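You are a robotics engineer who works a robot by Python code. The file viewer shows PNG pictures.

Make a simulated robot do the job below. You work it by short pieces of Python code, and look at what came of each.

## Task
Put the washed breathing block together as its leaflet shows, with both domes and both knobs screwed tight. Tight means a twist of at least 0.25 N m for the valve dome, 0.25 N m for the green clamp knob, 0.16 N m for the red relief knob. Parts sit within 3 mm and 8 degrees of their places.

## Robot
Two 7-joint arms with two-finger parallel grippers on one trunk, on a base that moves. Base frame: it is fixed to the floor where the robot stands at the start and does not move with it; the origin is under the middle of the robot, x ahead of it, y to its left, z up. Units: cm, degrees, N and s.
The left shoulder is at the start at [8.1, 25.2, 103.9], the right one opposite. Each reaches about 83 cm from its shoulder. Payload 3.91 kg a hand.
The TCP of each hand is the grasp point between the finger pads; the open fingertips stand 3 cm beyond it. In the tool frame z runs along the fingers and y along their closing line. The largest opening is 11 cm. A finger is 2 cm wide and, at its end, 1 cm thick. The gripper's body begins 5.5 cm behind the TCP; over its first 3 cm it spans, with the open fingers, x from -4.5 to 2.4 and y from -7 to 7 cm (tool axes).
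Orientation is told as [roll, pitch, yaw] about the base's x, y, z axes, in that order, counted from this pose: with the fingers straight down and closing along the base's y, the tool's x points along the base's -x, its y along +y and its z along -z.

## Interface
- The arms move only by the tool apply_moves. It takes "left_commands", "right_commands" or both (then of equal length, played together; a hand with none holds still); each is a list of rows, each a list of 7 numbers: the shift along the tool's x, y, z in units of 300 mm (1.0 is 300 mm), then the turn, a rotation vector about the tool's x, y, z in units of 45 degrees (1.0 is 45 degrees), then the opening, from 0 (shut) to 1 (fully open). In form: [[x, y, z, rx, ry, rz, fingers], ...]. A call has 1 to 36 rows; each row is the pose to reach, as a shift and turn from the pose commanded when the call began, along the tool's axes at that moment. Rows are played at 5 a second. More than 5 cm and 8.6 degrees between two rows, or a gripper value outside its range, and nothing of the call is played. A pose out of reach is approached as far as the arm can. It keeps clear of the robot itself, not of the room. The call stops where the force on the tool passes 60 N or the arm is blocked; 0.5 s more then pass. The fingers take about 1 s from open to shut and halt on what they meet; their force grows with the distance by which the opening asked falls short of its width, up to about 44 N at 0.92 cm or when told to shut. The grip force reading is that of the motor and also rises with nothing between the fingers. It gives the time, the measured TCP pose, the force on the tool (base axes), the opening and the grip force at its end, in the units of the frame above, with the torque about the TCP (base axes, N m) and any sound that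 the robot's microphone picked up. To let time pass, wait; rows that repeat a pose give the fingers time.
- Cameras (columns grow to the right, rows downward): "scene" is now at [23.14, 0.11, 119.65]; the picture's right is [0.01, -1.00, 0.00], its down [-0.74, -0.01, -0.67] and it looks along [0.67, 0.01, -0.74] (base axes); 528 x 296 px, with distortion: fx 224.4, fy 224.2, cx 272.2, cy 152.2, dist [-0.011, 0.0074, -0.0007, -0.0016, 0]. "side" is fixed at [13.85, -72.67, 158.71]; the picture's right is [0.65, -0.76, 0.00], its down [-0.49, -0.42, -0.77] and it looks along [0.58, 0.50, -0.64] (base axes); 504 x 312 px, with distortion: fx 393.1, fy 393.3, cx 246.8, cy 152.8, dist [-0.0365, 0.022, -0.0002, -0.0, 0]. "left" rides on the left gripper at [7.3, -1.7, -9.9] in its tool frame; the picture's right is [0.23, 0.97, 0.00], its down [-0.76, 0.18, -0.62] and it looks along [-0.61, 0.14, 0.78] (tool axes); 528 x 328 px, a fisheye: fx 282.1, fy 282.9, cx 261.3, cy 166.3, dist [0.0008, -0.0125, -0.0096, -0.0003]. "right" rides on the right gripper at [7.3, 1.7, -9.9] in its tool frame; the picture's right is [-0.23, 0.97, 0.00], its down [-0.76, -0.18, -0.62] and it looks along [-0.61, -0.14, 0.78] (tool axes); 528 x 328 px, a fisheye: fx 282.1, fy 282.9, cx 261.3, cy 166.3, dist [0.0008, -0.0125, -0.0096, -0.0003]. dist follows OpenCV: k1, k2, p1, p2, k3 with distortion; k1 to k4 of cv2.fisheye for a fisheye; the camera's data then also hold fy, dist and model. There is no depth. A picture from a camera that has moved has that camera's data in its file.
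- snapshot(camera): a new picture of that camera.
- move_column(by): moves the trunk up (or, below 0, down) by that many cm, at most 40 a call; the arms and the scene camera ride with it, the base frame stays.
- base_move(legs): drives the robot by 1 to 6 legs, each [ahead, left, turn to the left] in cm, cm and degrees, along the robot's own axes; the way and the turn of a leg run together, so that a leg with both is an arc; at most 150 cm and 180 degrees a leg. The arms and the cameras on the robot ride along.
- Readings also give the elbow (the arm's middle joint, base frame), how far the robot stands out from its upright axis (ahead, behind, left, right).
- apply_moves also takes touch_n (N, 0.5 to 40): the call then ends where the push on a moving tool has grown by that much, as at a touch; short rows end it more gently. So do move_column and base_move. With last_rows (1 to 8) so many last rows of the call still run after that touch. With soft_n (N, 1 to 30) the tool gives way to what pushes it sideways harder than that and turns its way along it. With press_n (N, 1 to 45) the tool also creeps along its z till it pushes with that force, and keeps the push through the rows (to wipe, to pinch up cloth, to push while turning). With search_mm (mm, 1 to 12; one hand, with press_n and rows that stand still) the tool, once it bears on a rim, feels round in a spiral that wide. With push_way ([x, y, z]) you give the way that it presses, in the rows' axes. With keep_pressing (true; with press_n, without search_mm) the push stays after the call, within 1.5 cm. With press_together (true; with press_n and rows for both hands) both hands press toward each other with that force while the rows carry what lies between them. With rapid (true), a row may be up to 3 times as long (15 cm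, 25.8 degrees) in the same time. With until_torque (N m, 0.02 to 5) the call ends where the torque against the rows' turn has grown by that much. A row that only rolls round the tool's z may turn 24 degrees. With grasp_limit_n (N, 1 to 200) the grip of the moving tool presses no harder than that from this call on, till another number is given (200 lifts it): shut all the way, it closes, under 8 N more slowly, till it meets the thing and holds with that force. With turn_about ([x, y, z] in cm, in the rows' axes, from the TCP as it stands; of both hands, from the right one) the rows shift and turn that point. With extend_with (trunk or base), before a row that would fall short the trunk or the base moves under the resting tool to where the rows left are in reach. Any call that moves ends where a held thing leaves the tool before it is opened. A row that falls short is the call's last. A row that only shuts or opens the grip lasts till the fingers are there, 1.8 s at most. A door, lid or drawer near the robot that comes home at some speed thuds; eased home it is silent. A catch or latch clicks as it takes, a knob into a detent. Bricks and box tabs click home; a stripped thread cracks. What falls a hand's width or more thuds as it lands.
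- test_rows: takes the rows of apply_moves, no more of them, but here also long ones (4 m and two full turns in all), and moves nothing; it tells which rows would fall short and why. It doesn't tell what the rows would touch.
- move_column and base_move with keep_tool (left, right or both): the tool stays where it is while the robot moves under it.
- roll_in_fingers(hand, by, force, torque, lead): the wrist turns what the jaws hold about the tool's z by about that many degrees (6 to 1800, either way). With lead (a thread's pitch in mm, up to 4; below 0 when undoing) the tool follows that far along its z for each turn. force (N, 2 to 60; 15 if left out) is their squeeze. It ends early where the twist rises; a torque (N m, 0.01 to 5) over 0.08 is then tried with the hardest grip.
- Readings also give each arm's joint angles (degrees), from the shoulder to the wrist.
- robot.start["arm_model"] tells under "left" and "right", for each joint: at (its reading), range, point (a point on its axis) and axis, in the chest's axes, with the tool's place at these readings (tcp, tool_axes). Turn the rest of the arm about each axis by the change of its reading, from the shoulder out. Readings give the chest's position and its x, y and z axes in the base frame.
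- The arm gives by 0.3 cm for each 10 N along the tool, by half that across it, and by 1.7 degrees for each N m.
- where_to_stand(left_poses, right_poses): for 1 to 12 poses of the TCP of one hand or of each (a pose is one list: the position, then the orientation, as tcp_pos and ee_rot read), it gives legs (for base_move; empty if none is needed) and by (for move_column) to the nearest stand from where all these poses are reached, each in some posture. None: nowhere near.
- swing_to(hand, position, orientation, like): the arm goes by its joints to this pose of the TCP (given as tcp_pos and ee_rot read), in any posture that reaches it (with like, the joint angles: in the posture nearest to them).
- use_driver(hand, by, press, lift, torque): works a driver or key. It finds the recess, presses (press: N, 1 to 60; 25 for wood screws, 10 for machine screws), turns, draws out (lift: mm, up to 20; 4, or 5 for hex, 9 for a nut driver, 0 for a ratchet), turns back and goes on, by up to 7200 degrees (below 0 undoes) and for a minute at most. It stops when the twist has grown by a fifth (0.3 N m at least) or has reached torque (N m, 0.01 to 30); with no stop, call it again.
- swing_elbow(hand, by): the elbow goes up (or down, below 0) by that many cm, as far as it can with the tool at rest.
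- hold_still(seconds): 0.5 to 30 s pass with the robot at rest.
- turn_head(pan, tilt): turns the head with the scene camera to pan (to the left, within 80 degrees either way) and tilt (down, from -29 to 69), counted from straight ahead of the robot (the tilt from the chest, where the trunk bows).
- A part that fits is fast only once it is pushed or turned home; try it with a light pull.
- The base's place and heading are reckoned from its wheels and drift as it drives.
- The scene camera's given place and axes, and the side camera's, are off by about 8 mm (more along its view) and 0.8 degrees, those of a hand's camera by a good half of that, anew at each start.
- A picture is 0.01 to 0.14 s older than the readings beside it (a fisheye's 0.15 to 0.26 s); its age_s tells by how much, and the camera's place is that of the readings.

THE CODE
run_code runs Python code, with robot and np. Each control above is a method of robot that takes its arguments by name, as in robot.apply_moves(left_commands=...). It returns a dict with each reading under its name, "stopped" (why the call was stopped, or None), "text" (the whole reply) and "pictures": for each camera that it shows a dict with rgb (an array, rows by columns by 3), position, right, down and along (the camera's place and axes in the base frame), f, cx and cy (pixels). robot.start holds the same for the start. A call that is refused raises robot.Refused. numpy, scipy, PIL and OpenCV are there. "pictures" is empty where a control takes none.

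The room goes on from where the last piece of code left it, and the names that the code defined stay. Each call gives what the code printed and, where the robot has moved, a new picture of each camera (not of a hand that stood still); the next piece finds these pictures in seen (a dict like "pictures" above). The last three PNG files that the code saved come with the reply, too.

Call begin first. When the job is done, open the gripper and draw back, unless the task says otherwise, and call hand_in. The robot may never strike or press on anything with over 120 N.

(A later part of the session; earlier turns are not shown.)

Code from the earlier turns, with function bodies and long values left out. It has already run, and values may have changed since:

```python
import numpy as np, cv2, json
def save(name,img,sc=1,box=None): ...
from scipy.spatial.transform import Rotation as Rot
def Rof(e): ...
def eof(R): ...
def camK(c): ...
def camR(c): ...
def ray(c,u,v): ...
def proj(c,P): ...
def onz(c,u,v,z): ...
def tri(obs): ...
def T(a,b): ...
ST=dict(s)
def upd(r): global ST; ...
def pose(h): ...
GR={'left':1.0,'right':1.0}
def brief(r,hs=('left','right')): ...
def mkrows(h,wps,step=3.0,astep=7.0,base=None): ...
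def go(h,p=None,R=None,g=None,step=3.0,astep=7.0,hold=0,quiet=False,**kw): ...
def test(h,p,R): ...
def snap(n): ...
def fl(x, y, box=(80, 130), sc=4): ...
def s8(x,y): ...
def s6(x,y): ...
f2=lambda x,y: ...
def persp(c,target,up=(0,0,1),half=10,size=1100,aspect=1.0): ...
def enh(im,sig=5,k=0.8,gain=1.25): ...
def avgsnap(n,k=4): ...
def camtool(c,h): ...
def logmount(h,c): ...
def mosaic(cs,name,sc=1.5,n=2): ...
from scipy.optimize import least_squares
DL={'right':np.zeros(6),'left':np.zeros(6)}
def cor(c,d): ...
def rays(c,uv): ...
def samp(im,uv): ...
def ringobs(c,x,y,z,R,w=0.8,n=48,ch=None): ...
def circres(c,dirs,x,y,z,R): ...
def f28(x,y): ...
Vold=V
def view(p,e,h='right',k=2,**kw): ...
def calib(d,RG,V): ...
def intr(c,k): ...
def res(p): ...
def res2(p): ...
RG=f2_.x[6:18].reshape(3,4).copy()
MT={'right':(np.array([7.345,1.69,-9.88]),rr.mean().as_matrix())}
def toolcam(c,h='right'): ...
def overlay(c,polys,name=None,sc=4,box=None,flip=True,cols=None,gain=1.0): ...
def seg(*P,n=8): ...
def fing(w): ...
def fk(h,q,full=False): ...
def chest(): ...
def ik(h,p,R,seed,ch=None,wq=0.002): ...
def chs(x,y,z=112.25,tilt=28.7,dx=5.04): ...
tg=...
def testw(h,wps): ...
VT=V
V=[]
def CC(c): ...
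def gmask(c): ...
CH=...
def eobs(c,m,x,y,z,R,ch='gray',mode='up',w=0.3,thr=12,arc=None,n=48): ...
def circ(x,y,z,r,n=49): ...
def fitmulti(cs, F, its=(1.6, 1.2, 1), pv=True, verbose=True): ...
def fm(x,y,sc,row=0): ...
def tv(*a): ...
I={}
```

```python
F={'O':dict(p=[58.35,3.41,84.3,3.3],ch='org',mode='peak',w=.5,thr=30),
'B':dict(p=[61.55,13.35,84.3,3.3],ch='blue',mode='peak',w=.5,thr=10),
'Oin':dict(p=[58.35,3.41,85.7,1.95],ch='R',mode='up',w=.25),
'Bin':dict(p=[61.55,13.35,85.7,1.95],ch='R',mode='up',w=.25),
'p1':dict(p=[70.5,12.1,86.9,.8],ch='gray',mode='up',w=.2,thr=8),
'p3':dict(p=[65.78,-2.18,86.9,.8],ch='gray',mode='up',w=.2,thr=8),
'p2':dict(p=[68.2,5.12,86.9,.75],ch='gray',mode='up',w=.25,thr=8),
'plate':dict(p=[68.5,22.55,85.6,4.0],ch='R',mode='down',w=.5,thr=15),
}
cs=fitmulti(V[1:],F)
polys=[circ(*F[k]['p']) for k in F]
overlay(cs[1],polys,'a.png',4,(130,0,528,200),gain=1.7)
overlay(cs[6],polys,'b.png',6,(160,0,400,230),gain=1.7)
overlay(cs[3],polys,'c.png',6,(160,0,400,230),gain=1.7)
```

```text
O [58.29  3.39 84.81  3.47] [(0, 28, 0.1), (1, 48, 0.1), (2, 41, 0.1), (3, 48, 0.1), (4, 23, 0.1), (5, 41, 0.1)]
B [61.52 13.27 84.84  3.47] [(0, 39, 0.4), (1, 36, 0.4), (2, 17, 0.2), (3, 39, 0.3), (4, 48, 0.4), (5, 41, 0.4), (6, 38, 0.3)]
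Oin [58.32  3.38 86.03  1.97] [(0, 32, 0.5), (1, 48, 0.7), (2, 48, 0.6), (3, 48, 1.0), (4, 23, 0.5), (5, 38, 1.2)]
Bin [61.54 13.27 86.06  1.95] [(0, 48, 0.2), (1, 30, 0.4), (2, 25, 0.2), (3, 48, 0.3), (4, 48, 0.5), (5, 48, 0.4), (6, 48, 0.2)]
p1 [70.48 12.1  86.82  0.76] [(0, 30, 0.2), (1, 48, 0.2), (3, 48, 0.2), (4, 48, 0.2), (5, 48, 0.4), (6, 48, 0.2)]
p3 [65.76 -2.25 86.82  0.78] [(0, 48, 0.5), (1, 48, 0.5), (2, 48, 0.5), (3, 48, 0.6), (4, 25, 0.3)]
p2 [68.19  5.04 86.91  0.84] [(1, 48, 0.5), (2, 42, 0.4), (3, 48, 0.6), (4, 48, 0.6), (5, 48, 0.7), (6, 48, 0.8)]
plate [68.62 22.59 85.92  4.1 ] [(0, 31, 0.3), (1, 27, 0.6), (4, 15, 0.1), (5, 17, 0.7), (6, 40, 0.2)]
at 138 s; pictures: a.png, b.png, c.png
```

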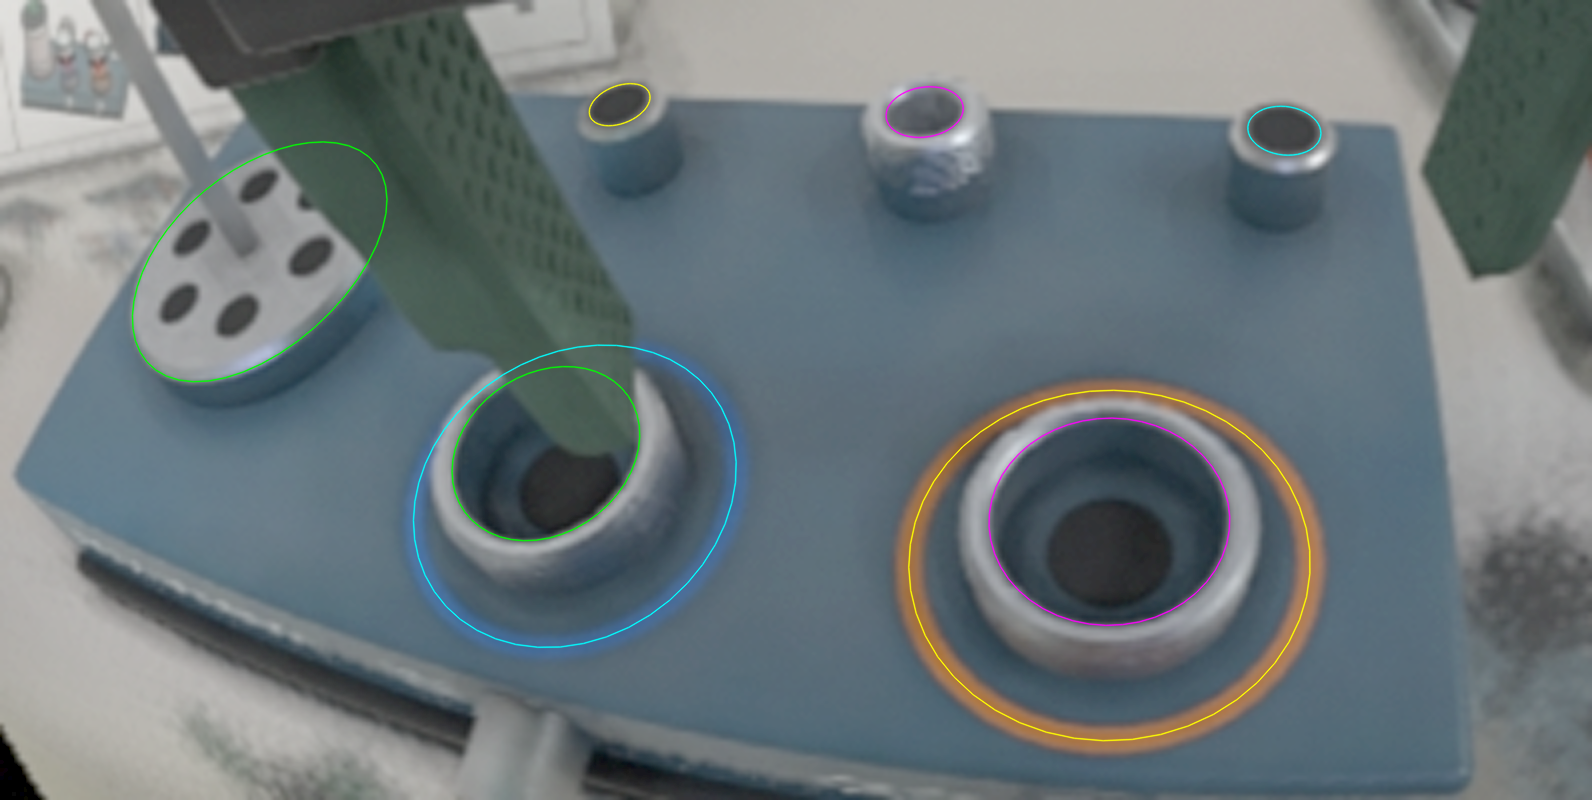

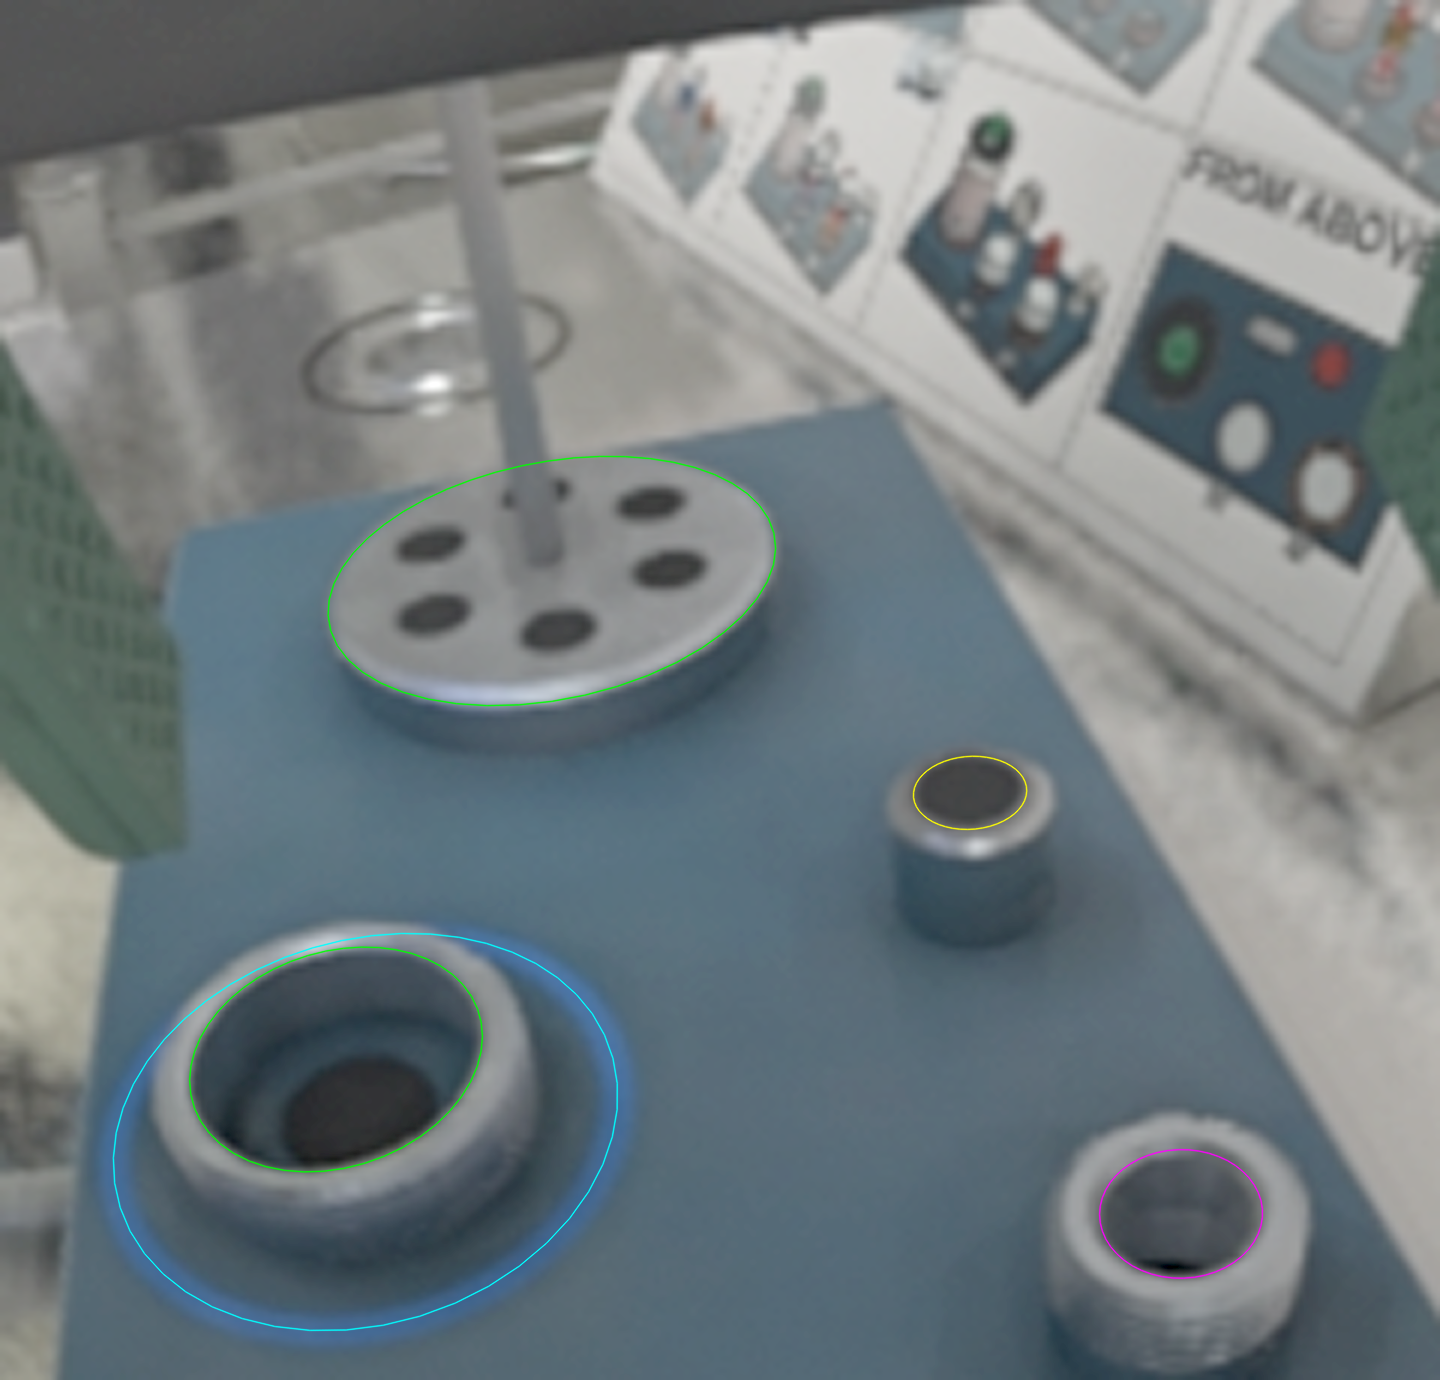

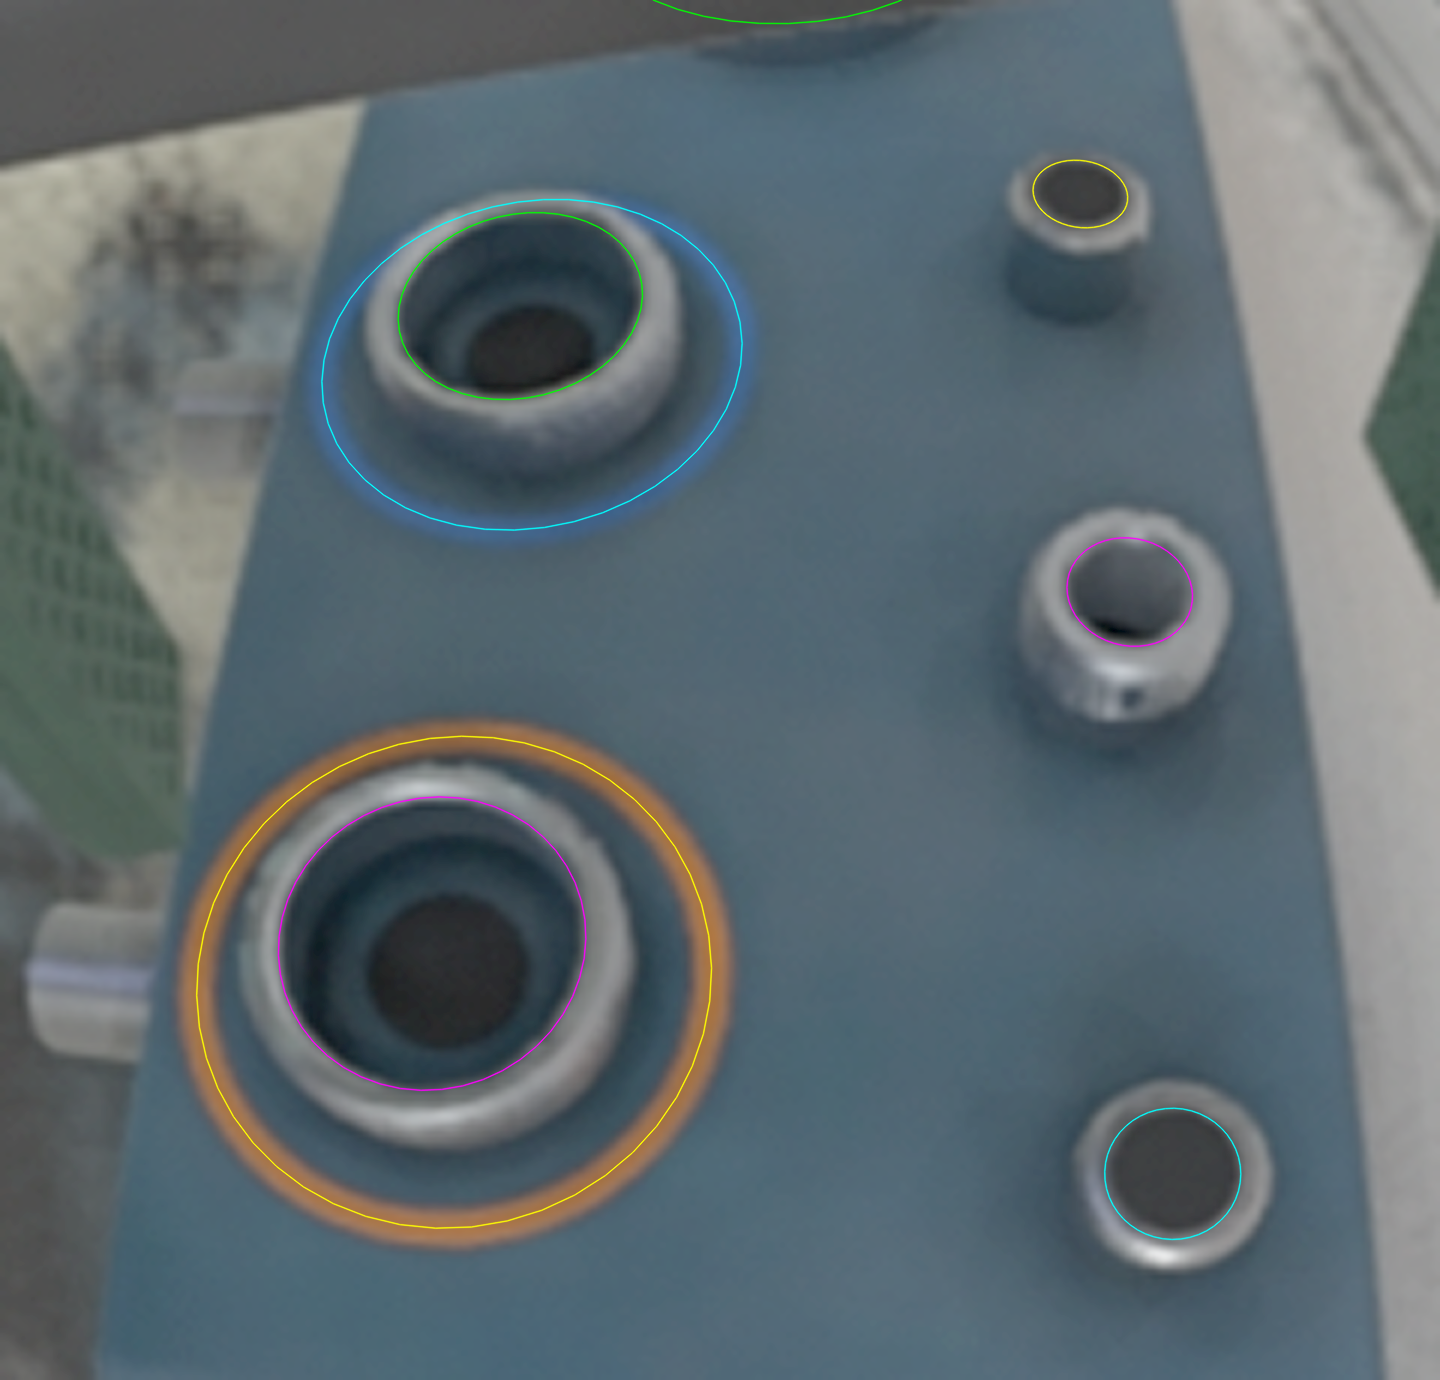

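```python
VB=V;V=[];BLK={k:np.array(F[k]['p']) for k in F}
go('right',[68,0,104],[0,0,70])
print(test('right',[76,0,113],[0,0,80]))
go('right',[76,0,113],[0,0,80])
upd(robot.turn_head(pan=-10,tilt=20));upd(robot.hold_still(seconds=1))
c=avgsnap('scene');print(c['position'],c['along'])
p,R=pose('right');tp=lambda P:np.array(P,float)@R.T+p
polys=[tp(seg([x,0,4],[x,0,-22])) for x in(-10,-5,0,5,10)]+[tp(seg([-10,0,z],[10,0,z])) for z in(3,0,-5,-10,-15,-20)]+[tp([[7.345,1.69,-9.88]])]
overlay(c,polys,'a.png',4,(130,0,420,296),flip=False,cols=[(255,255,0)]*11+[(255,0,0)],gain=1.4)
```

```text
right pos [67.77, -0.07, 104.0] rot [0.3, 0.2, 70.3] F [0.5, 0.2, -0.7] T [0.0, 0.0, -0.01] w 11.03 gf 0.0 q [132.5, 23.3, -83.7, 114.1, 106.6, -95.4, 21.9]
t 140.0 stopped None ["right joints allow a turn about the tool's z of: [170.0, -190.0]"]
every row is in reach
right pos [76.07, 0.43, 113.01] rot [-0.3, -0.1, 80.2] F [-0.5, 0.6, -0.1] T [-0.03, 0.01, 0.03] w 11.03 gf 0.1 q [140.5, 17.7, -83.1, 88.6, 110.6, -103.3, -5.6]
t 141.5 stopped None ["right joints allow a turn about the tool's z of: [190.0, -170.0]"]
[ 50.92   3.18 132.27] [ 0.92 -0.16 -0.34]
at 144 s; pictures: scene, right, side, a.png
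```

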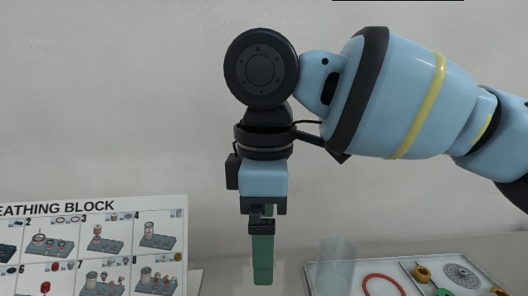

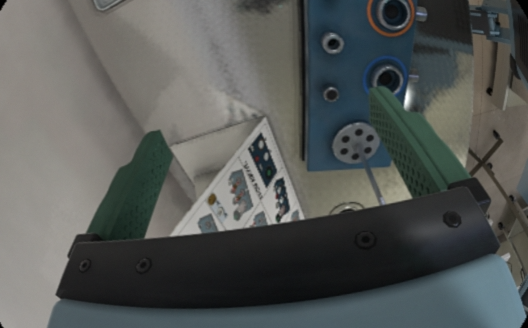

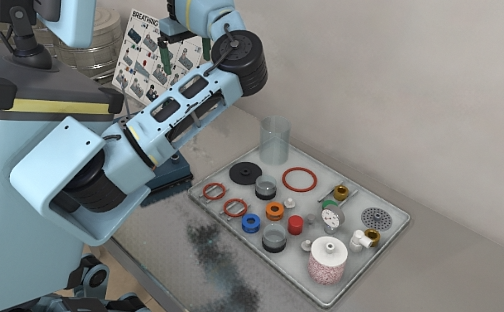

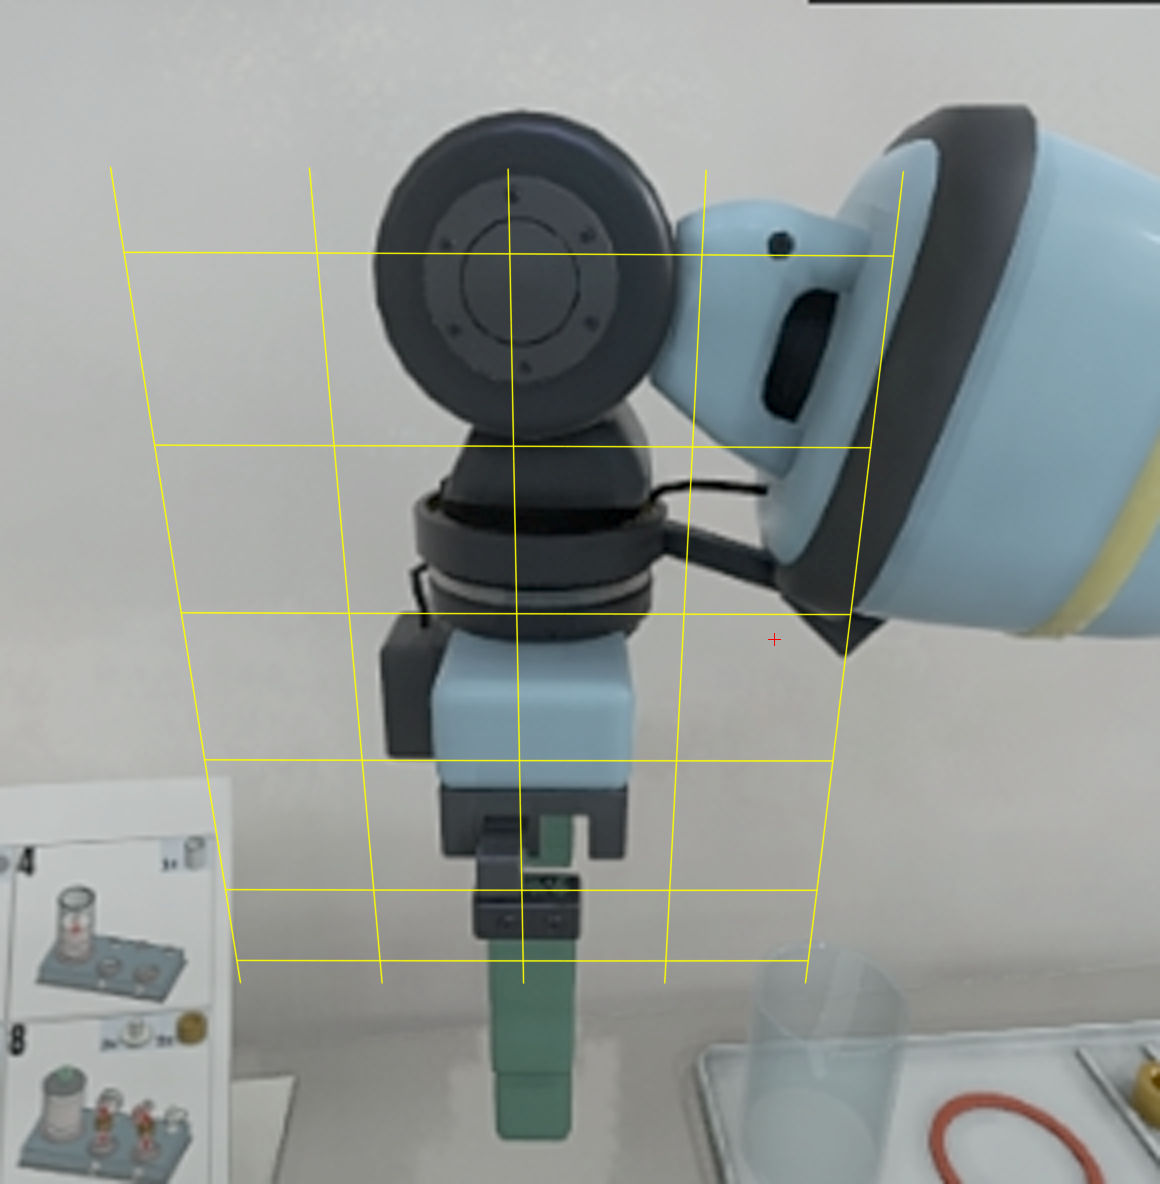

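```python
go('right',[70,-12,102],[0,0,20]);upd(robot.turn_head(pan=-10,tilt=55))
for c in VT: c['h']='right'
def t28(*a): return tri([(CC(Vold[i]),*f28(x,y-644*(i%2))) for i,x,y in a])
I={'lid':t28((0,541,261),(1,224,950),(2,111,555),(3,380,1209)),
'orange':t28((0,948,316),(1,541,1036)),'blue':t28((0,961,497),(1,503,1227)),'red':t28((0,1108,281),(1,725,1012)),
'green':t28((1,750,789),(2,660,414),(3,1003,997)),'brass1':t28((0,993,15),(1,711,692),(2,620,264),(3,934,865)),'brass2':t28((2,1001,381),(3,1246,956)),
'sieve':t28((1,927,688),(2,893,248),(3,1144,851)),'disc1':t28((0,932,210),(1,559,918),(2,433,585),(3,824,1175)),'disc2':t28((0,1221,312),(1,889,1053)),
'poppet':t28((1,746,915),(2,648,597),(3,1023,1158)),'cart':t28((0,1423,240),(1,1150,990),(3,1417,1226)),'dome1':t28((0,760,228),(2,228,590),(3,596,1223)),'dome2':t28((0,1159,428),(1,723,1195)),
'elbow':t28((0,1288,113),(2,1021,461),(3,1297,1012)),'gauge':t28((0,1196,142),(1,875,846),(2,800,540),(3,1165,1078))}
for k,v in I.items(): print(k,v)
Fr={'r0':dict(p=list(RG[0]),ch='red',mode='peak',w=.7,thr=30),'r1':dict(p=list(RG[1]),ch='red',mode='peak',w=.7,thr=30),'r2':dict(p=list(RG[2]),ch='red',mode='peak',w=.8,thr=30)}
_=fitmulti(VB[:4],Fr);print(RG)
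```

```text
right pos [69.86, -12.07, 101.91] rot [-0.1, 0.2, 19.9] F [0.3, -0.6, 0.1] T [-0.01, 0.01, 0.02] w 11.03 gf 0.0 q [135.6, 44.0, -93.0, 120.8, 105.3, -91.7, 56.8]
t 146.8 stopped None ["right joints allow a turn about the tool's z of: [120.0, -230.0]"]
lid (array([ 78.36, -17.8 ,  81.8 ]), array([0.18, 0.17, 0.11, 0.25]))
orange (array([ 71.83, -33.47,  82.45]), array([0.03, 0.03]))
blue (array([ 64.58, -31.36,  82.64]), array([0.06, 0.06]))
red (array([ 71.08, -40.49,  83.41]), array([0.03, 0.03]))
green (array([ 81.79, -43.84,  82.91]), array([0.09, 0.15, 0.18]))
brass1 (array([ 88.86, -43.33,  82.6 ]), array([0.11, 0.12, 0.09, 0.17]))
brass2 (array([ 80.2 , -56.97,  82.38]), array([0.12, 0.12]))
sieve (array([ 87.3 , -54.69,  82.27]), array([0.08, 0.13, 0.19]))
disc1 (array([ 76.72, -34.71,  82.75]), array([0.17, 0.12, 0.06, 0.2 ]))
disc2 (array([ 68.52, -46.19,  82.3 ]), array([0.04, 0.04]))
poppet (array([ 75.22, -42.22,  82.91]), array([0.12, 0.14, 0.21]))
cart (array([ 65.51, -52.7 ,  89.65]), array([0.1 , 0.12, 0.07]))
dome1 (array([ 76.33, -26.79,  84.32]), array([0.09, 0.12, 0.19]))
dome2 (array([ 64.21, -39.05,  84.32]), array([0.03, 0.03]))
elbow (array([ 76.13, -55.18,  85.41]), array([0.22, 0.14, 0.29]))
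gauge (array([ 75.61, -47.42,  85.59]), array([0.08, 0.08, 0.05, 0.09]))
r0 [ 66.85 -16.2   81.54   2.79] [(0, 48, 0.1), (1, 33, 0.1), (2, 34, 0.1), (3, 48, 0.1)]
r1 [ 66.08 -24.69  81.52   2.79] [(0, 48, 0.1), (1, 48, 0.1), (2, 48, 0.1), (3, 39, 0.1)]
r2 [ 86.71 -30.95  80.81   4.57] [(0, 30, 0.3), (3, 18, 0.1)]
[[ 66.8  -16.23  81.56   2.79]
 [ 66.01 -24.72  81.59   2.79]
 [ 86.58 -30.97  80.87   4.56]]
at 148 s; pictures: scene, right, side
```

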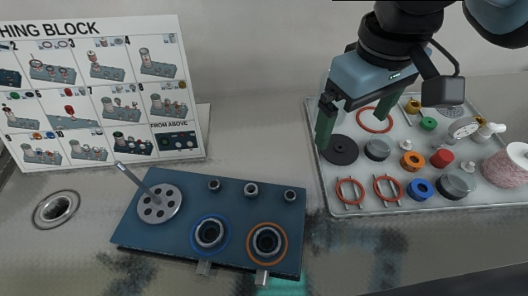

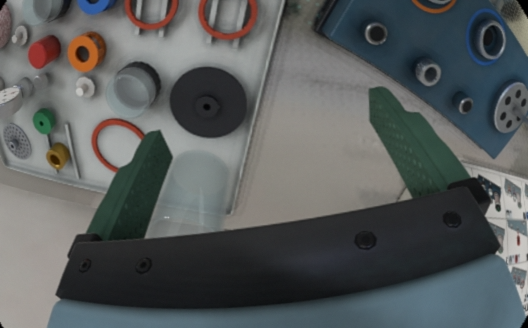

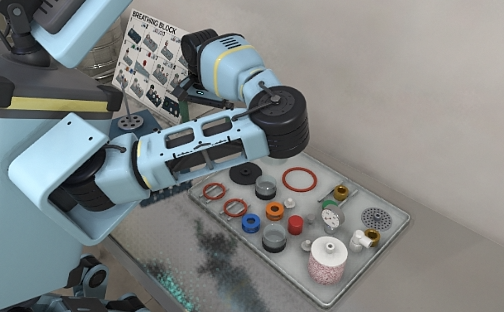

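```python
far=(100,180);near=(0,70)
FT={'r0':dict(p=list(RG[0]),ch='red',mode='peak',w=.7,thr=30),'r1':dict(p=list(RG[1]),ch='red',mode='peak',w=.7,thr=30),'r2':dict(p=list(RG[2]),ch='red',mode='peak',w=.8,thr=30),
'lid':dict(p=[78.36,-17.8,81.1,4.7],mode='up',w=.5,thr=40,arc=(60,180)),
'lidhole':dict(p=[78.36,-17.8,81.9,.42],mode='up',w=.25,thr=4),
'orange':dict(p=[71.83,-33.47,82.7,2.2],ch='org',mode='down',thr=40,arc=far),
'orangehole':dict(p=[71.83,-33.47,82.7,1.0],ch='org',mode='up',thr=40,arc=(0,90)),
'blue':dict(p=[64.58,-31.36,82.7,2.2],ch='sat',mode='down',thr=40,arc=far),
'bluehole':dict(p=[64.58,-31.36,82.7,1.0],ch='sat',mode='up',thr=40,arc=(0,90)),
'red':dict(p=[71.08,-40.49,83.6,1.8],ch='red',mode='down',thr=40,arc=far),
'redb':dict(p=[71.08,-40.49,80.5,1.8],ch='red',mode='down',thr=30,arc=near),
'green':dict(p=[81.79,-43.84,82.7,1.8],ch='grn',mode='down',thr=25,arc=far),
'greenb':dict(p=[81.79,-43.84,80.6,1.8],ch='grn',mode='down',thr=20,arc=near),
'greenhole':dict(p=[81.79,-43.84,82.7,.4],ch='G',mode='up',thr=15,w=.25),
'brass1':dict(p=[88.86,-43.33,82.6,1.7],ch='org',mode='down',thr=25,arc=far),
'brass1b':dict(p=[88.86,-43.33,80.5,1.7],ch='org',mode='down',thr=25,arc=near),
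'brass2':dict(p=[80.2,-56.97,82.6,1.7],ch='org',mode='down',thr=25,arc=far),
'sieve':dict(p=[87.3,-54.69,80.7,3.8],mode='up',thr=15,w=.4),
'sievehole':dict(p=[87.3,-54.69,82.2,.45],mode='up',thr=15,w=.25),
'cart':dict(p=[65.51,-52.7,88.0,3.7],mode='down',thr=15,w=.6,ch='G'),
'carthole':dict(p=[65.51,-52.7,89.7,.45],mode='up',thr=15,w=.25),
}
csT=fitmulti(VT,FT,verbose=False)
for k in FT: print(k,FT[k]['p'])
polys=[circ(*FT[k]['p']) for k in FT]
overlay(csT[14],polys,'a.png',5,(130,0,430,200),gain=1.2)
overlay(csT[3],polys,'b.png',5,(0,0,310,230),gain=1.2)
overlay(csT[12],polys,'c.png',5,(80,0,390,230),gain=1.2)
```

```text
r0 [ 66.8  -16.23  81.55   2.79]
r1 [ 66.   -24.72  81.57   2.79]
r2 [ 86.59 -30.97  80.86   4.56]
lid [ 78.23 -17.8   81.34   4.8 ]
lidhole [ 78.22 -17.8   81.91   0.43]
orange [ 71.53 -33.48  82.77   2.31]
orangehole [ 71.53 -33.48  82.78   1.07]
blue [ 64.43 -31.4   82.79   2.31]
bluehole [ 64.42 -31.4   82.79   1.08]
red [ 70.87 -40.46  83.88   1.8 ]
redb [ 70.85 -40.46  80.57   1.79]
green [ 81.87 -43.75  82.64   1.92]
greenb [ 81.9  -43.71  81.02   1.7 ]
greenhole [ 81.83 -43.75  82.68   0.41]
brass1 [ 88.57 -43.19  82.83   1.88]
brass1b [ 88.51 -43.18  80.6    1.82]
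brass2 [ 80.02 -56.74  82.77   1.88]
sieve [ 87.56 -54.47  80.42   3.84]
sievehole [ 87.36 -54.69  82.01   0.4 ]
cart [ 65.43 -52.62  88.08   3.91]
carthole [ 65.44 -52.65  89.69   0.44]
at 148 s; pictures: a.png, b.png, c.png
```

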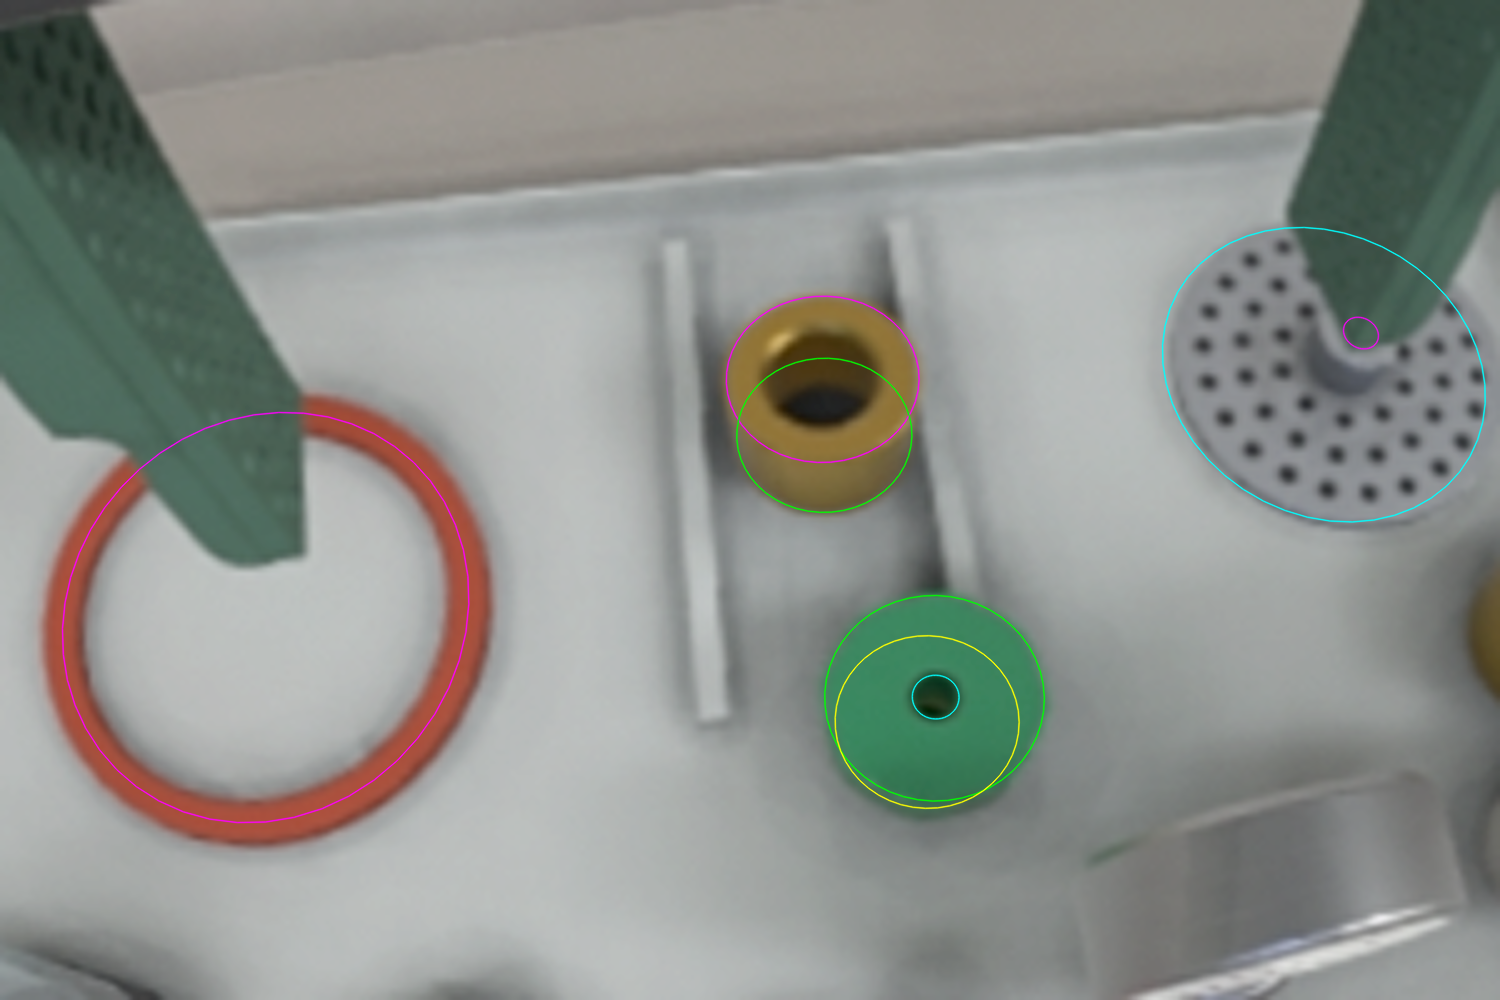

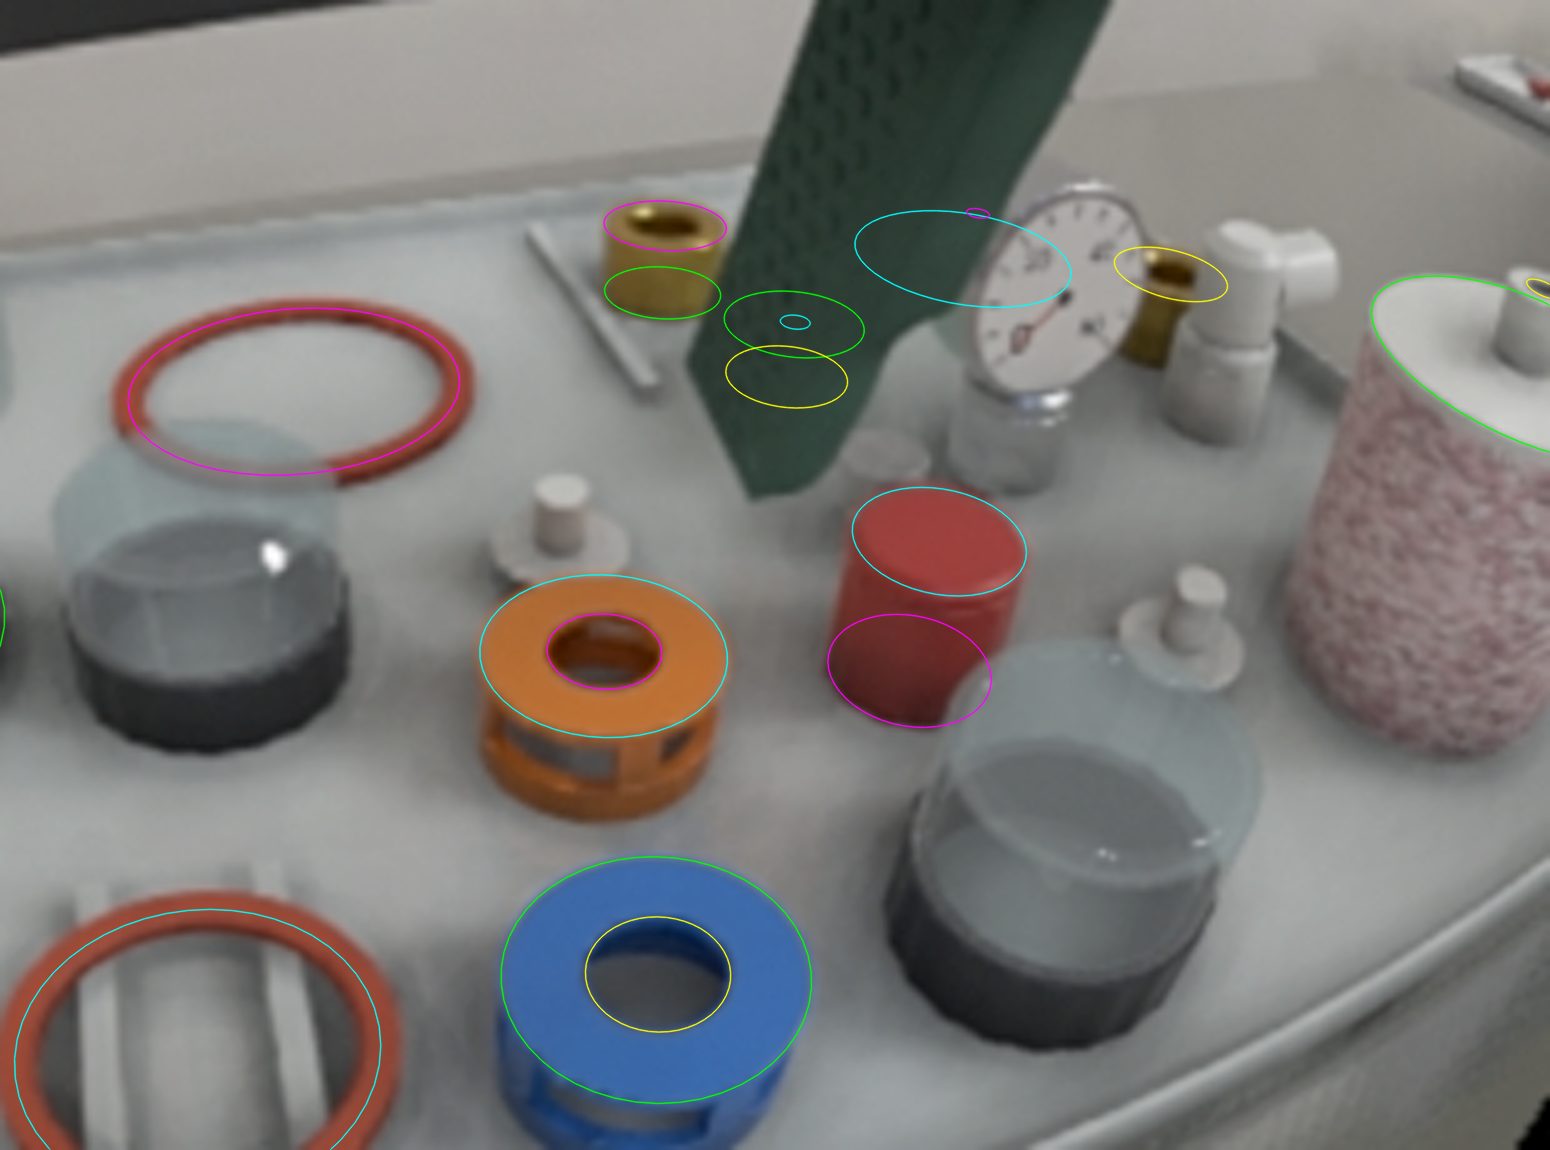

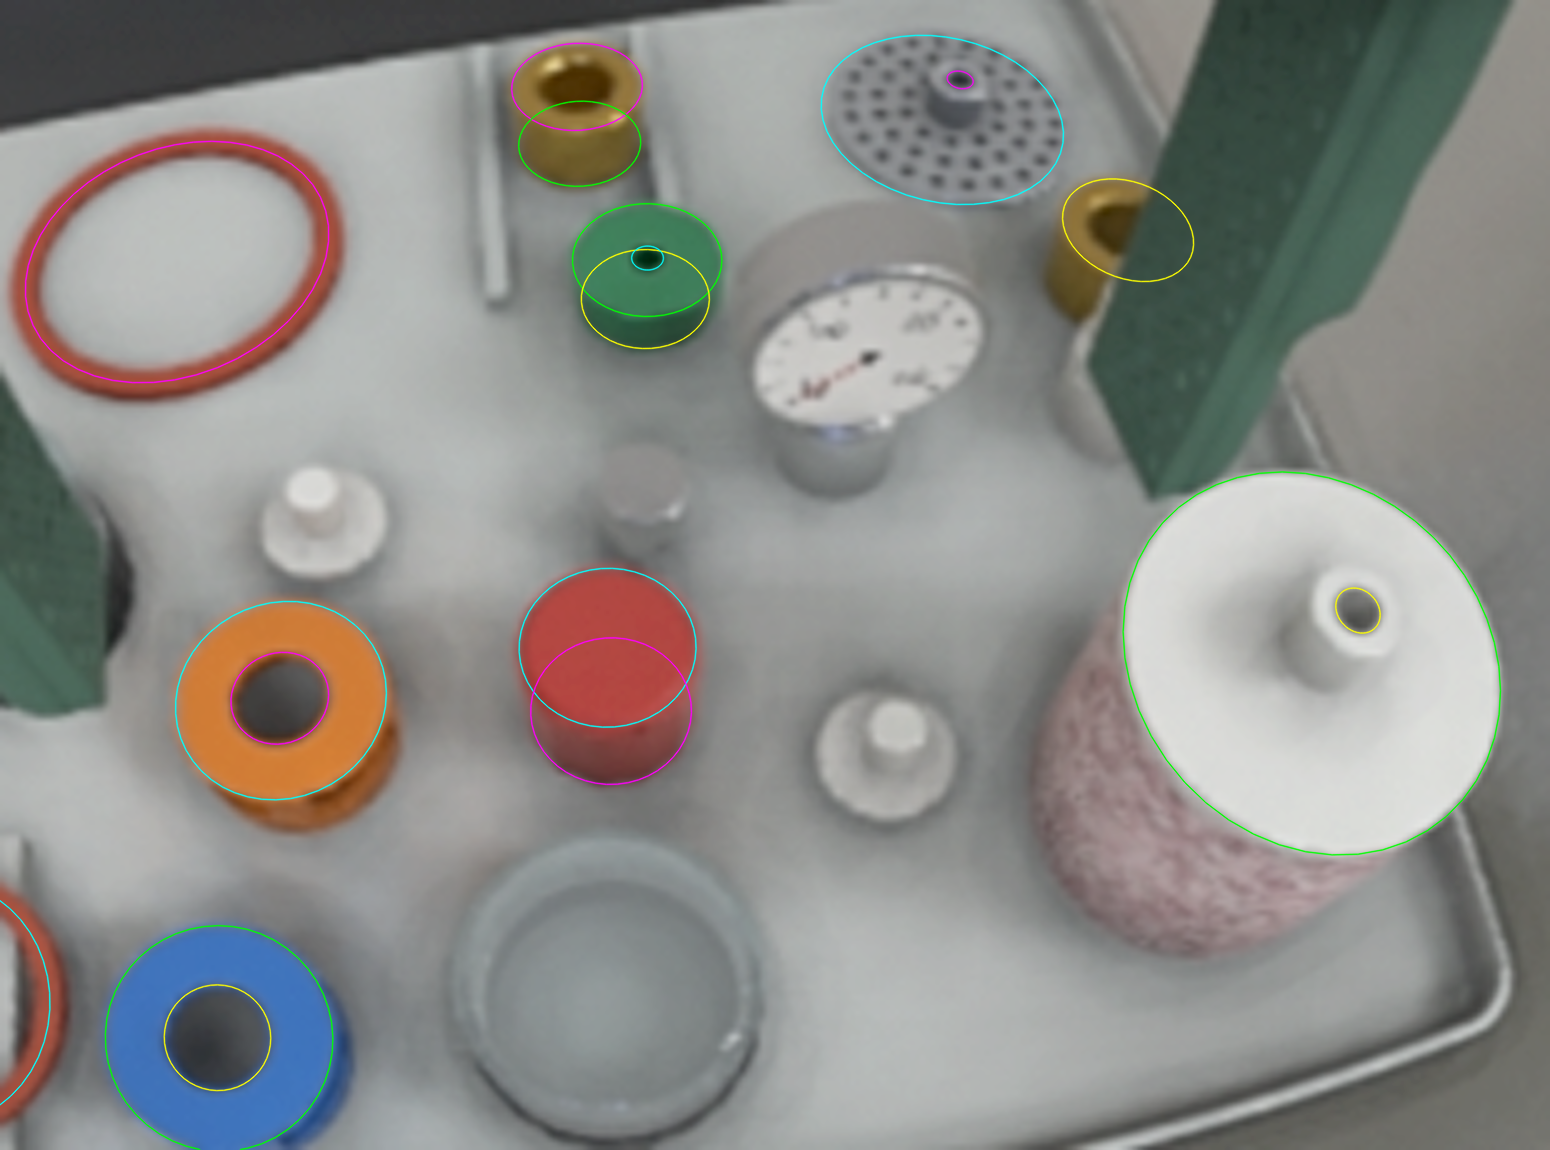

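```python
def tpose(c,h='right'):
    U,_,Vt=np.linalg.svd(camR(c));R=U@Vt@MT[h][1].T;return np.array(c['position'])-R@MT[h][0],R
def look(h='right',t=0.6,k=2):
    r=upd(robot.hold_still(seconds=t));c=avgsnap(h,k);c['h']=h;logmount(h,c)
    p1,R1=pose(h);p2,R2=tpose(c,h)
    p=.35*p1+.65*p2;R=Rot.from_matrix([R1,R2]).mean(weights=[.3,.7]).as_matrix()
    ST[h+'_tcp_pos']=list(p);ST[h+'_ee_rot']=list(eof(R))
    c['position']=p+R@MT[h][0];c['right'],c['down'],c['along']=(R@MT[h][1]).T;c['tcp']=p;c['R']=R;c['F']=np.array(r[h+'_wrist_force']);c['T']=np.array(r[h+'_ft_torque']);c['w']=r[h+'_gripper_width']
    return c
def rel(dp,h='right',g=None,drot=None,**kw):
    p,R=pose(h);Q=None if drot is None else Rot.from_rotvec(np.radians(drot)).as_matrix()@R
    return go(h,p+np.array(dp,float),Q,g,**kw)
def goto(p,e,h='right',g=None,tol=0.08,n=2,**kw):
    r=go(h,p,e,g,quiet=True,**kw)
    msg=[l for l in r['text'].split('\n') if 'reach' in l]
    if r['stopped'] or msg: brief(r,(h,));raise RuntimeError('goto stopped')
    c=look(h);Rt=Rof(e) if np.shape(e)==(3,) else e
    for i in range(n):
        if np.linalg.norm(c['tcp']-p)<tol*1.7 and np.degrees(Rot.from_matrix(c['R'].T@Rt).magnitude())<0.3: break
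        go(h,p,e,quiet=True);c=look(h)
    print('at',c['tcp'],eof(c['R']),'F',c['F'],'w',c['w'],'q',ST[h+'_joint angles'])
    return c
def grip(w,h='right',n=2,**kw):
    rows=[[0,0,0,0,0,0,float(np.clip(w/11,0,1))]]*n;r=upd(robot.apply_moves(**{h+'_commands':rows},**kw));GR[h]=rows[0][6];brief(r,(h,));return r
c=goto([64,7.5,92],[0,0,75],g=0.0)
c=goto([64,7.5,88.6],[0,0,75])
r=rel([0,0,-1.2],step=0.06,touch_n=2)
c=look();print(c['tcp'],c['F'])
r=rel([0,0,4])
```

```text
at [63.87  7.46 92.  ] [-0.06  0.01 74.81] F [-0.3  0.1  0.2] w 0.0 q [124.7, 9.5, -96.7, 114.0, 93.3, -82.4, 29.2]
at [64.1   7.58 88.63] [ 0.02  0.17 74.74] F [-0.8 -0.3  0.3] w 0.0 q [122.5, 8.8, -100.3, 113.1, 89.8, -79.6, 29.2]
right pos [64.1, 7.42, 87.81] rot [0.0, 0.2, 74.8] F [0.3, -0.7, -0.4] T [0.02, -0.02, 0.01] w 0.0 gf 33.8 q [121.6, 8.9, -101.1, 113.2, 88.7, -79.1, 29.3]
t 160.5 stopped stopped in row 15 (right hand): the force on the tool changed by as much as was asked; the commanded pose now lies on the row's line, as far along as the tool got ["right joints allow a turn about the tool's z of: [140.0, -200.0]", "stopped in row 15 (right hand): the force on the tool changed by as much as was asked; the commanded pose now lies on the row's line, as far along as the tool got"]
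[64.05  7.4  87.81] [-0.2  0.8  0.4]
right pos [64.21, 7.57, 91.79] rot [0.0, 0.2, 74.8] F [0.2, 0.1, -0.4] T [-0.01, 0.02, -0.01] w 0.0 gf 33.6 q [124.8, 9.5, -96.8, 113.8, 93.4, -82.4, 28.8]
t 161.8 stopped None ["right joints allow a turn about the tool's z of: [140.0, -200.0]"]
at 162 s; pictures: scene, right, side
```

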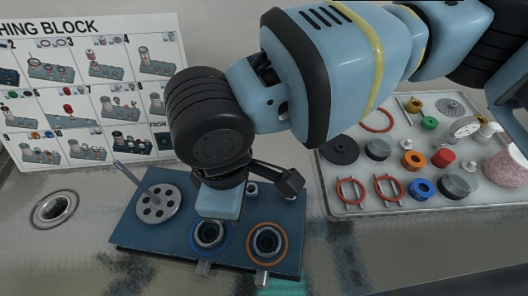

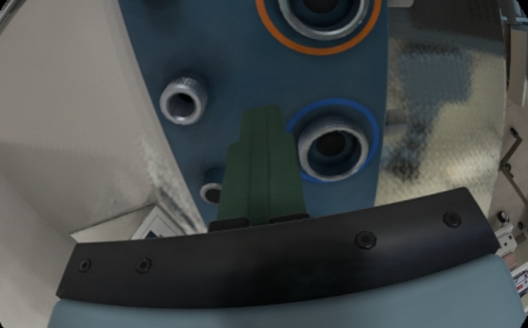

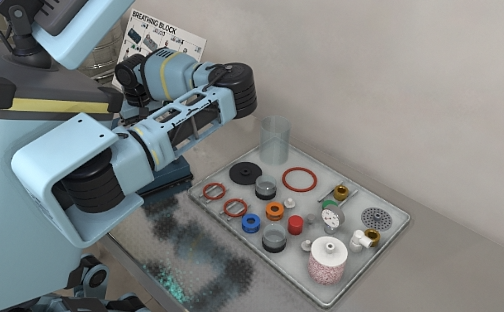

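```python
def fit1(cc,p,free='xy',m=None,its=(1.5,1,1),**kw):
    p=np.array(p,float);idx=['xyzr'.index(a) for a in free];w=kw.pop('w',.3)
    for sc_ in its:
        o=eobs(cc,m,*p,w=w*sc_,**kw)
        if len(o)<6: print('few points',len(o));return p,len(o),99
        dd=rays(cc,o)
        def res(x):
            q=p.copy();q[idx]=x;return circres(cc,dd,*q)
        f=least_squares(res,p[idx],loss='soft_l1',f_scale=.5);p[idx]=f.x
    return p,len(o),round(float(np.sqrt((f.fun**2).mean())),2)
RK=dict(ch='red',mode='peak',w=.6,thr=30)
rel([0,0,3],quiet=True)
go('right',[66.85,-16.2,93],[0,0,90],g=7.2/11,quiet=True)
c=goto([66.85,-16.2,87],[0,0,90])
p,n,e=fit1(CC(c),[66.85,-16.2,81.55,2.79],m=gmask(c),**RK);print(p,n,e,p[:3]-c['tcp'])
overlay(CC(c),[circ(*p)],'a.png',5,(140,0,400,220))
```

```text
at [ 66.83 -16.08  87.  ] [ 0.14  0.48 89.64] F [ 0.9 -0.2  0. ] w 7.22 q [120.1, 52.7, -102.7, 130.5, 83.1, -81.1, -11.5]
[ 66.95 -16.22  81.55   2.79] 48 0.11 [ 0.12 -0.14 -5.45]
at 169 s; pictures: scene, right, side, a.png
```

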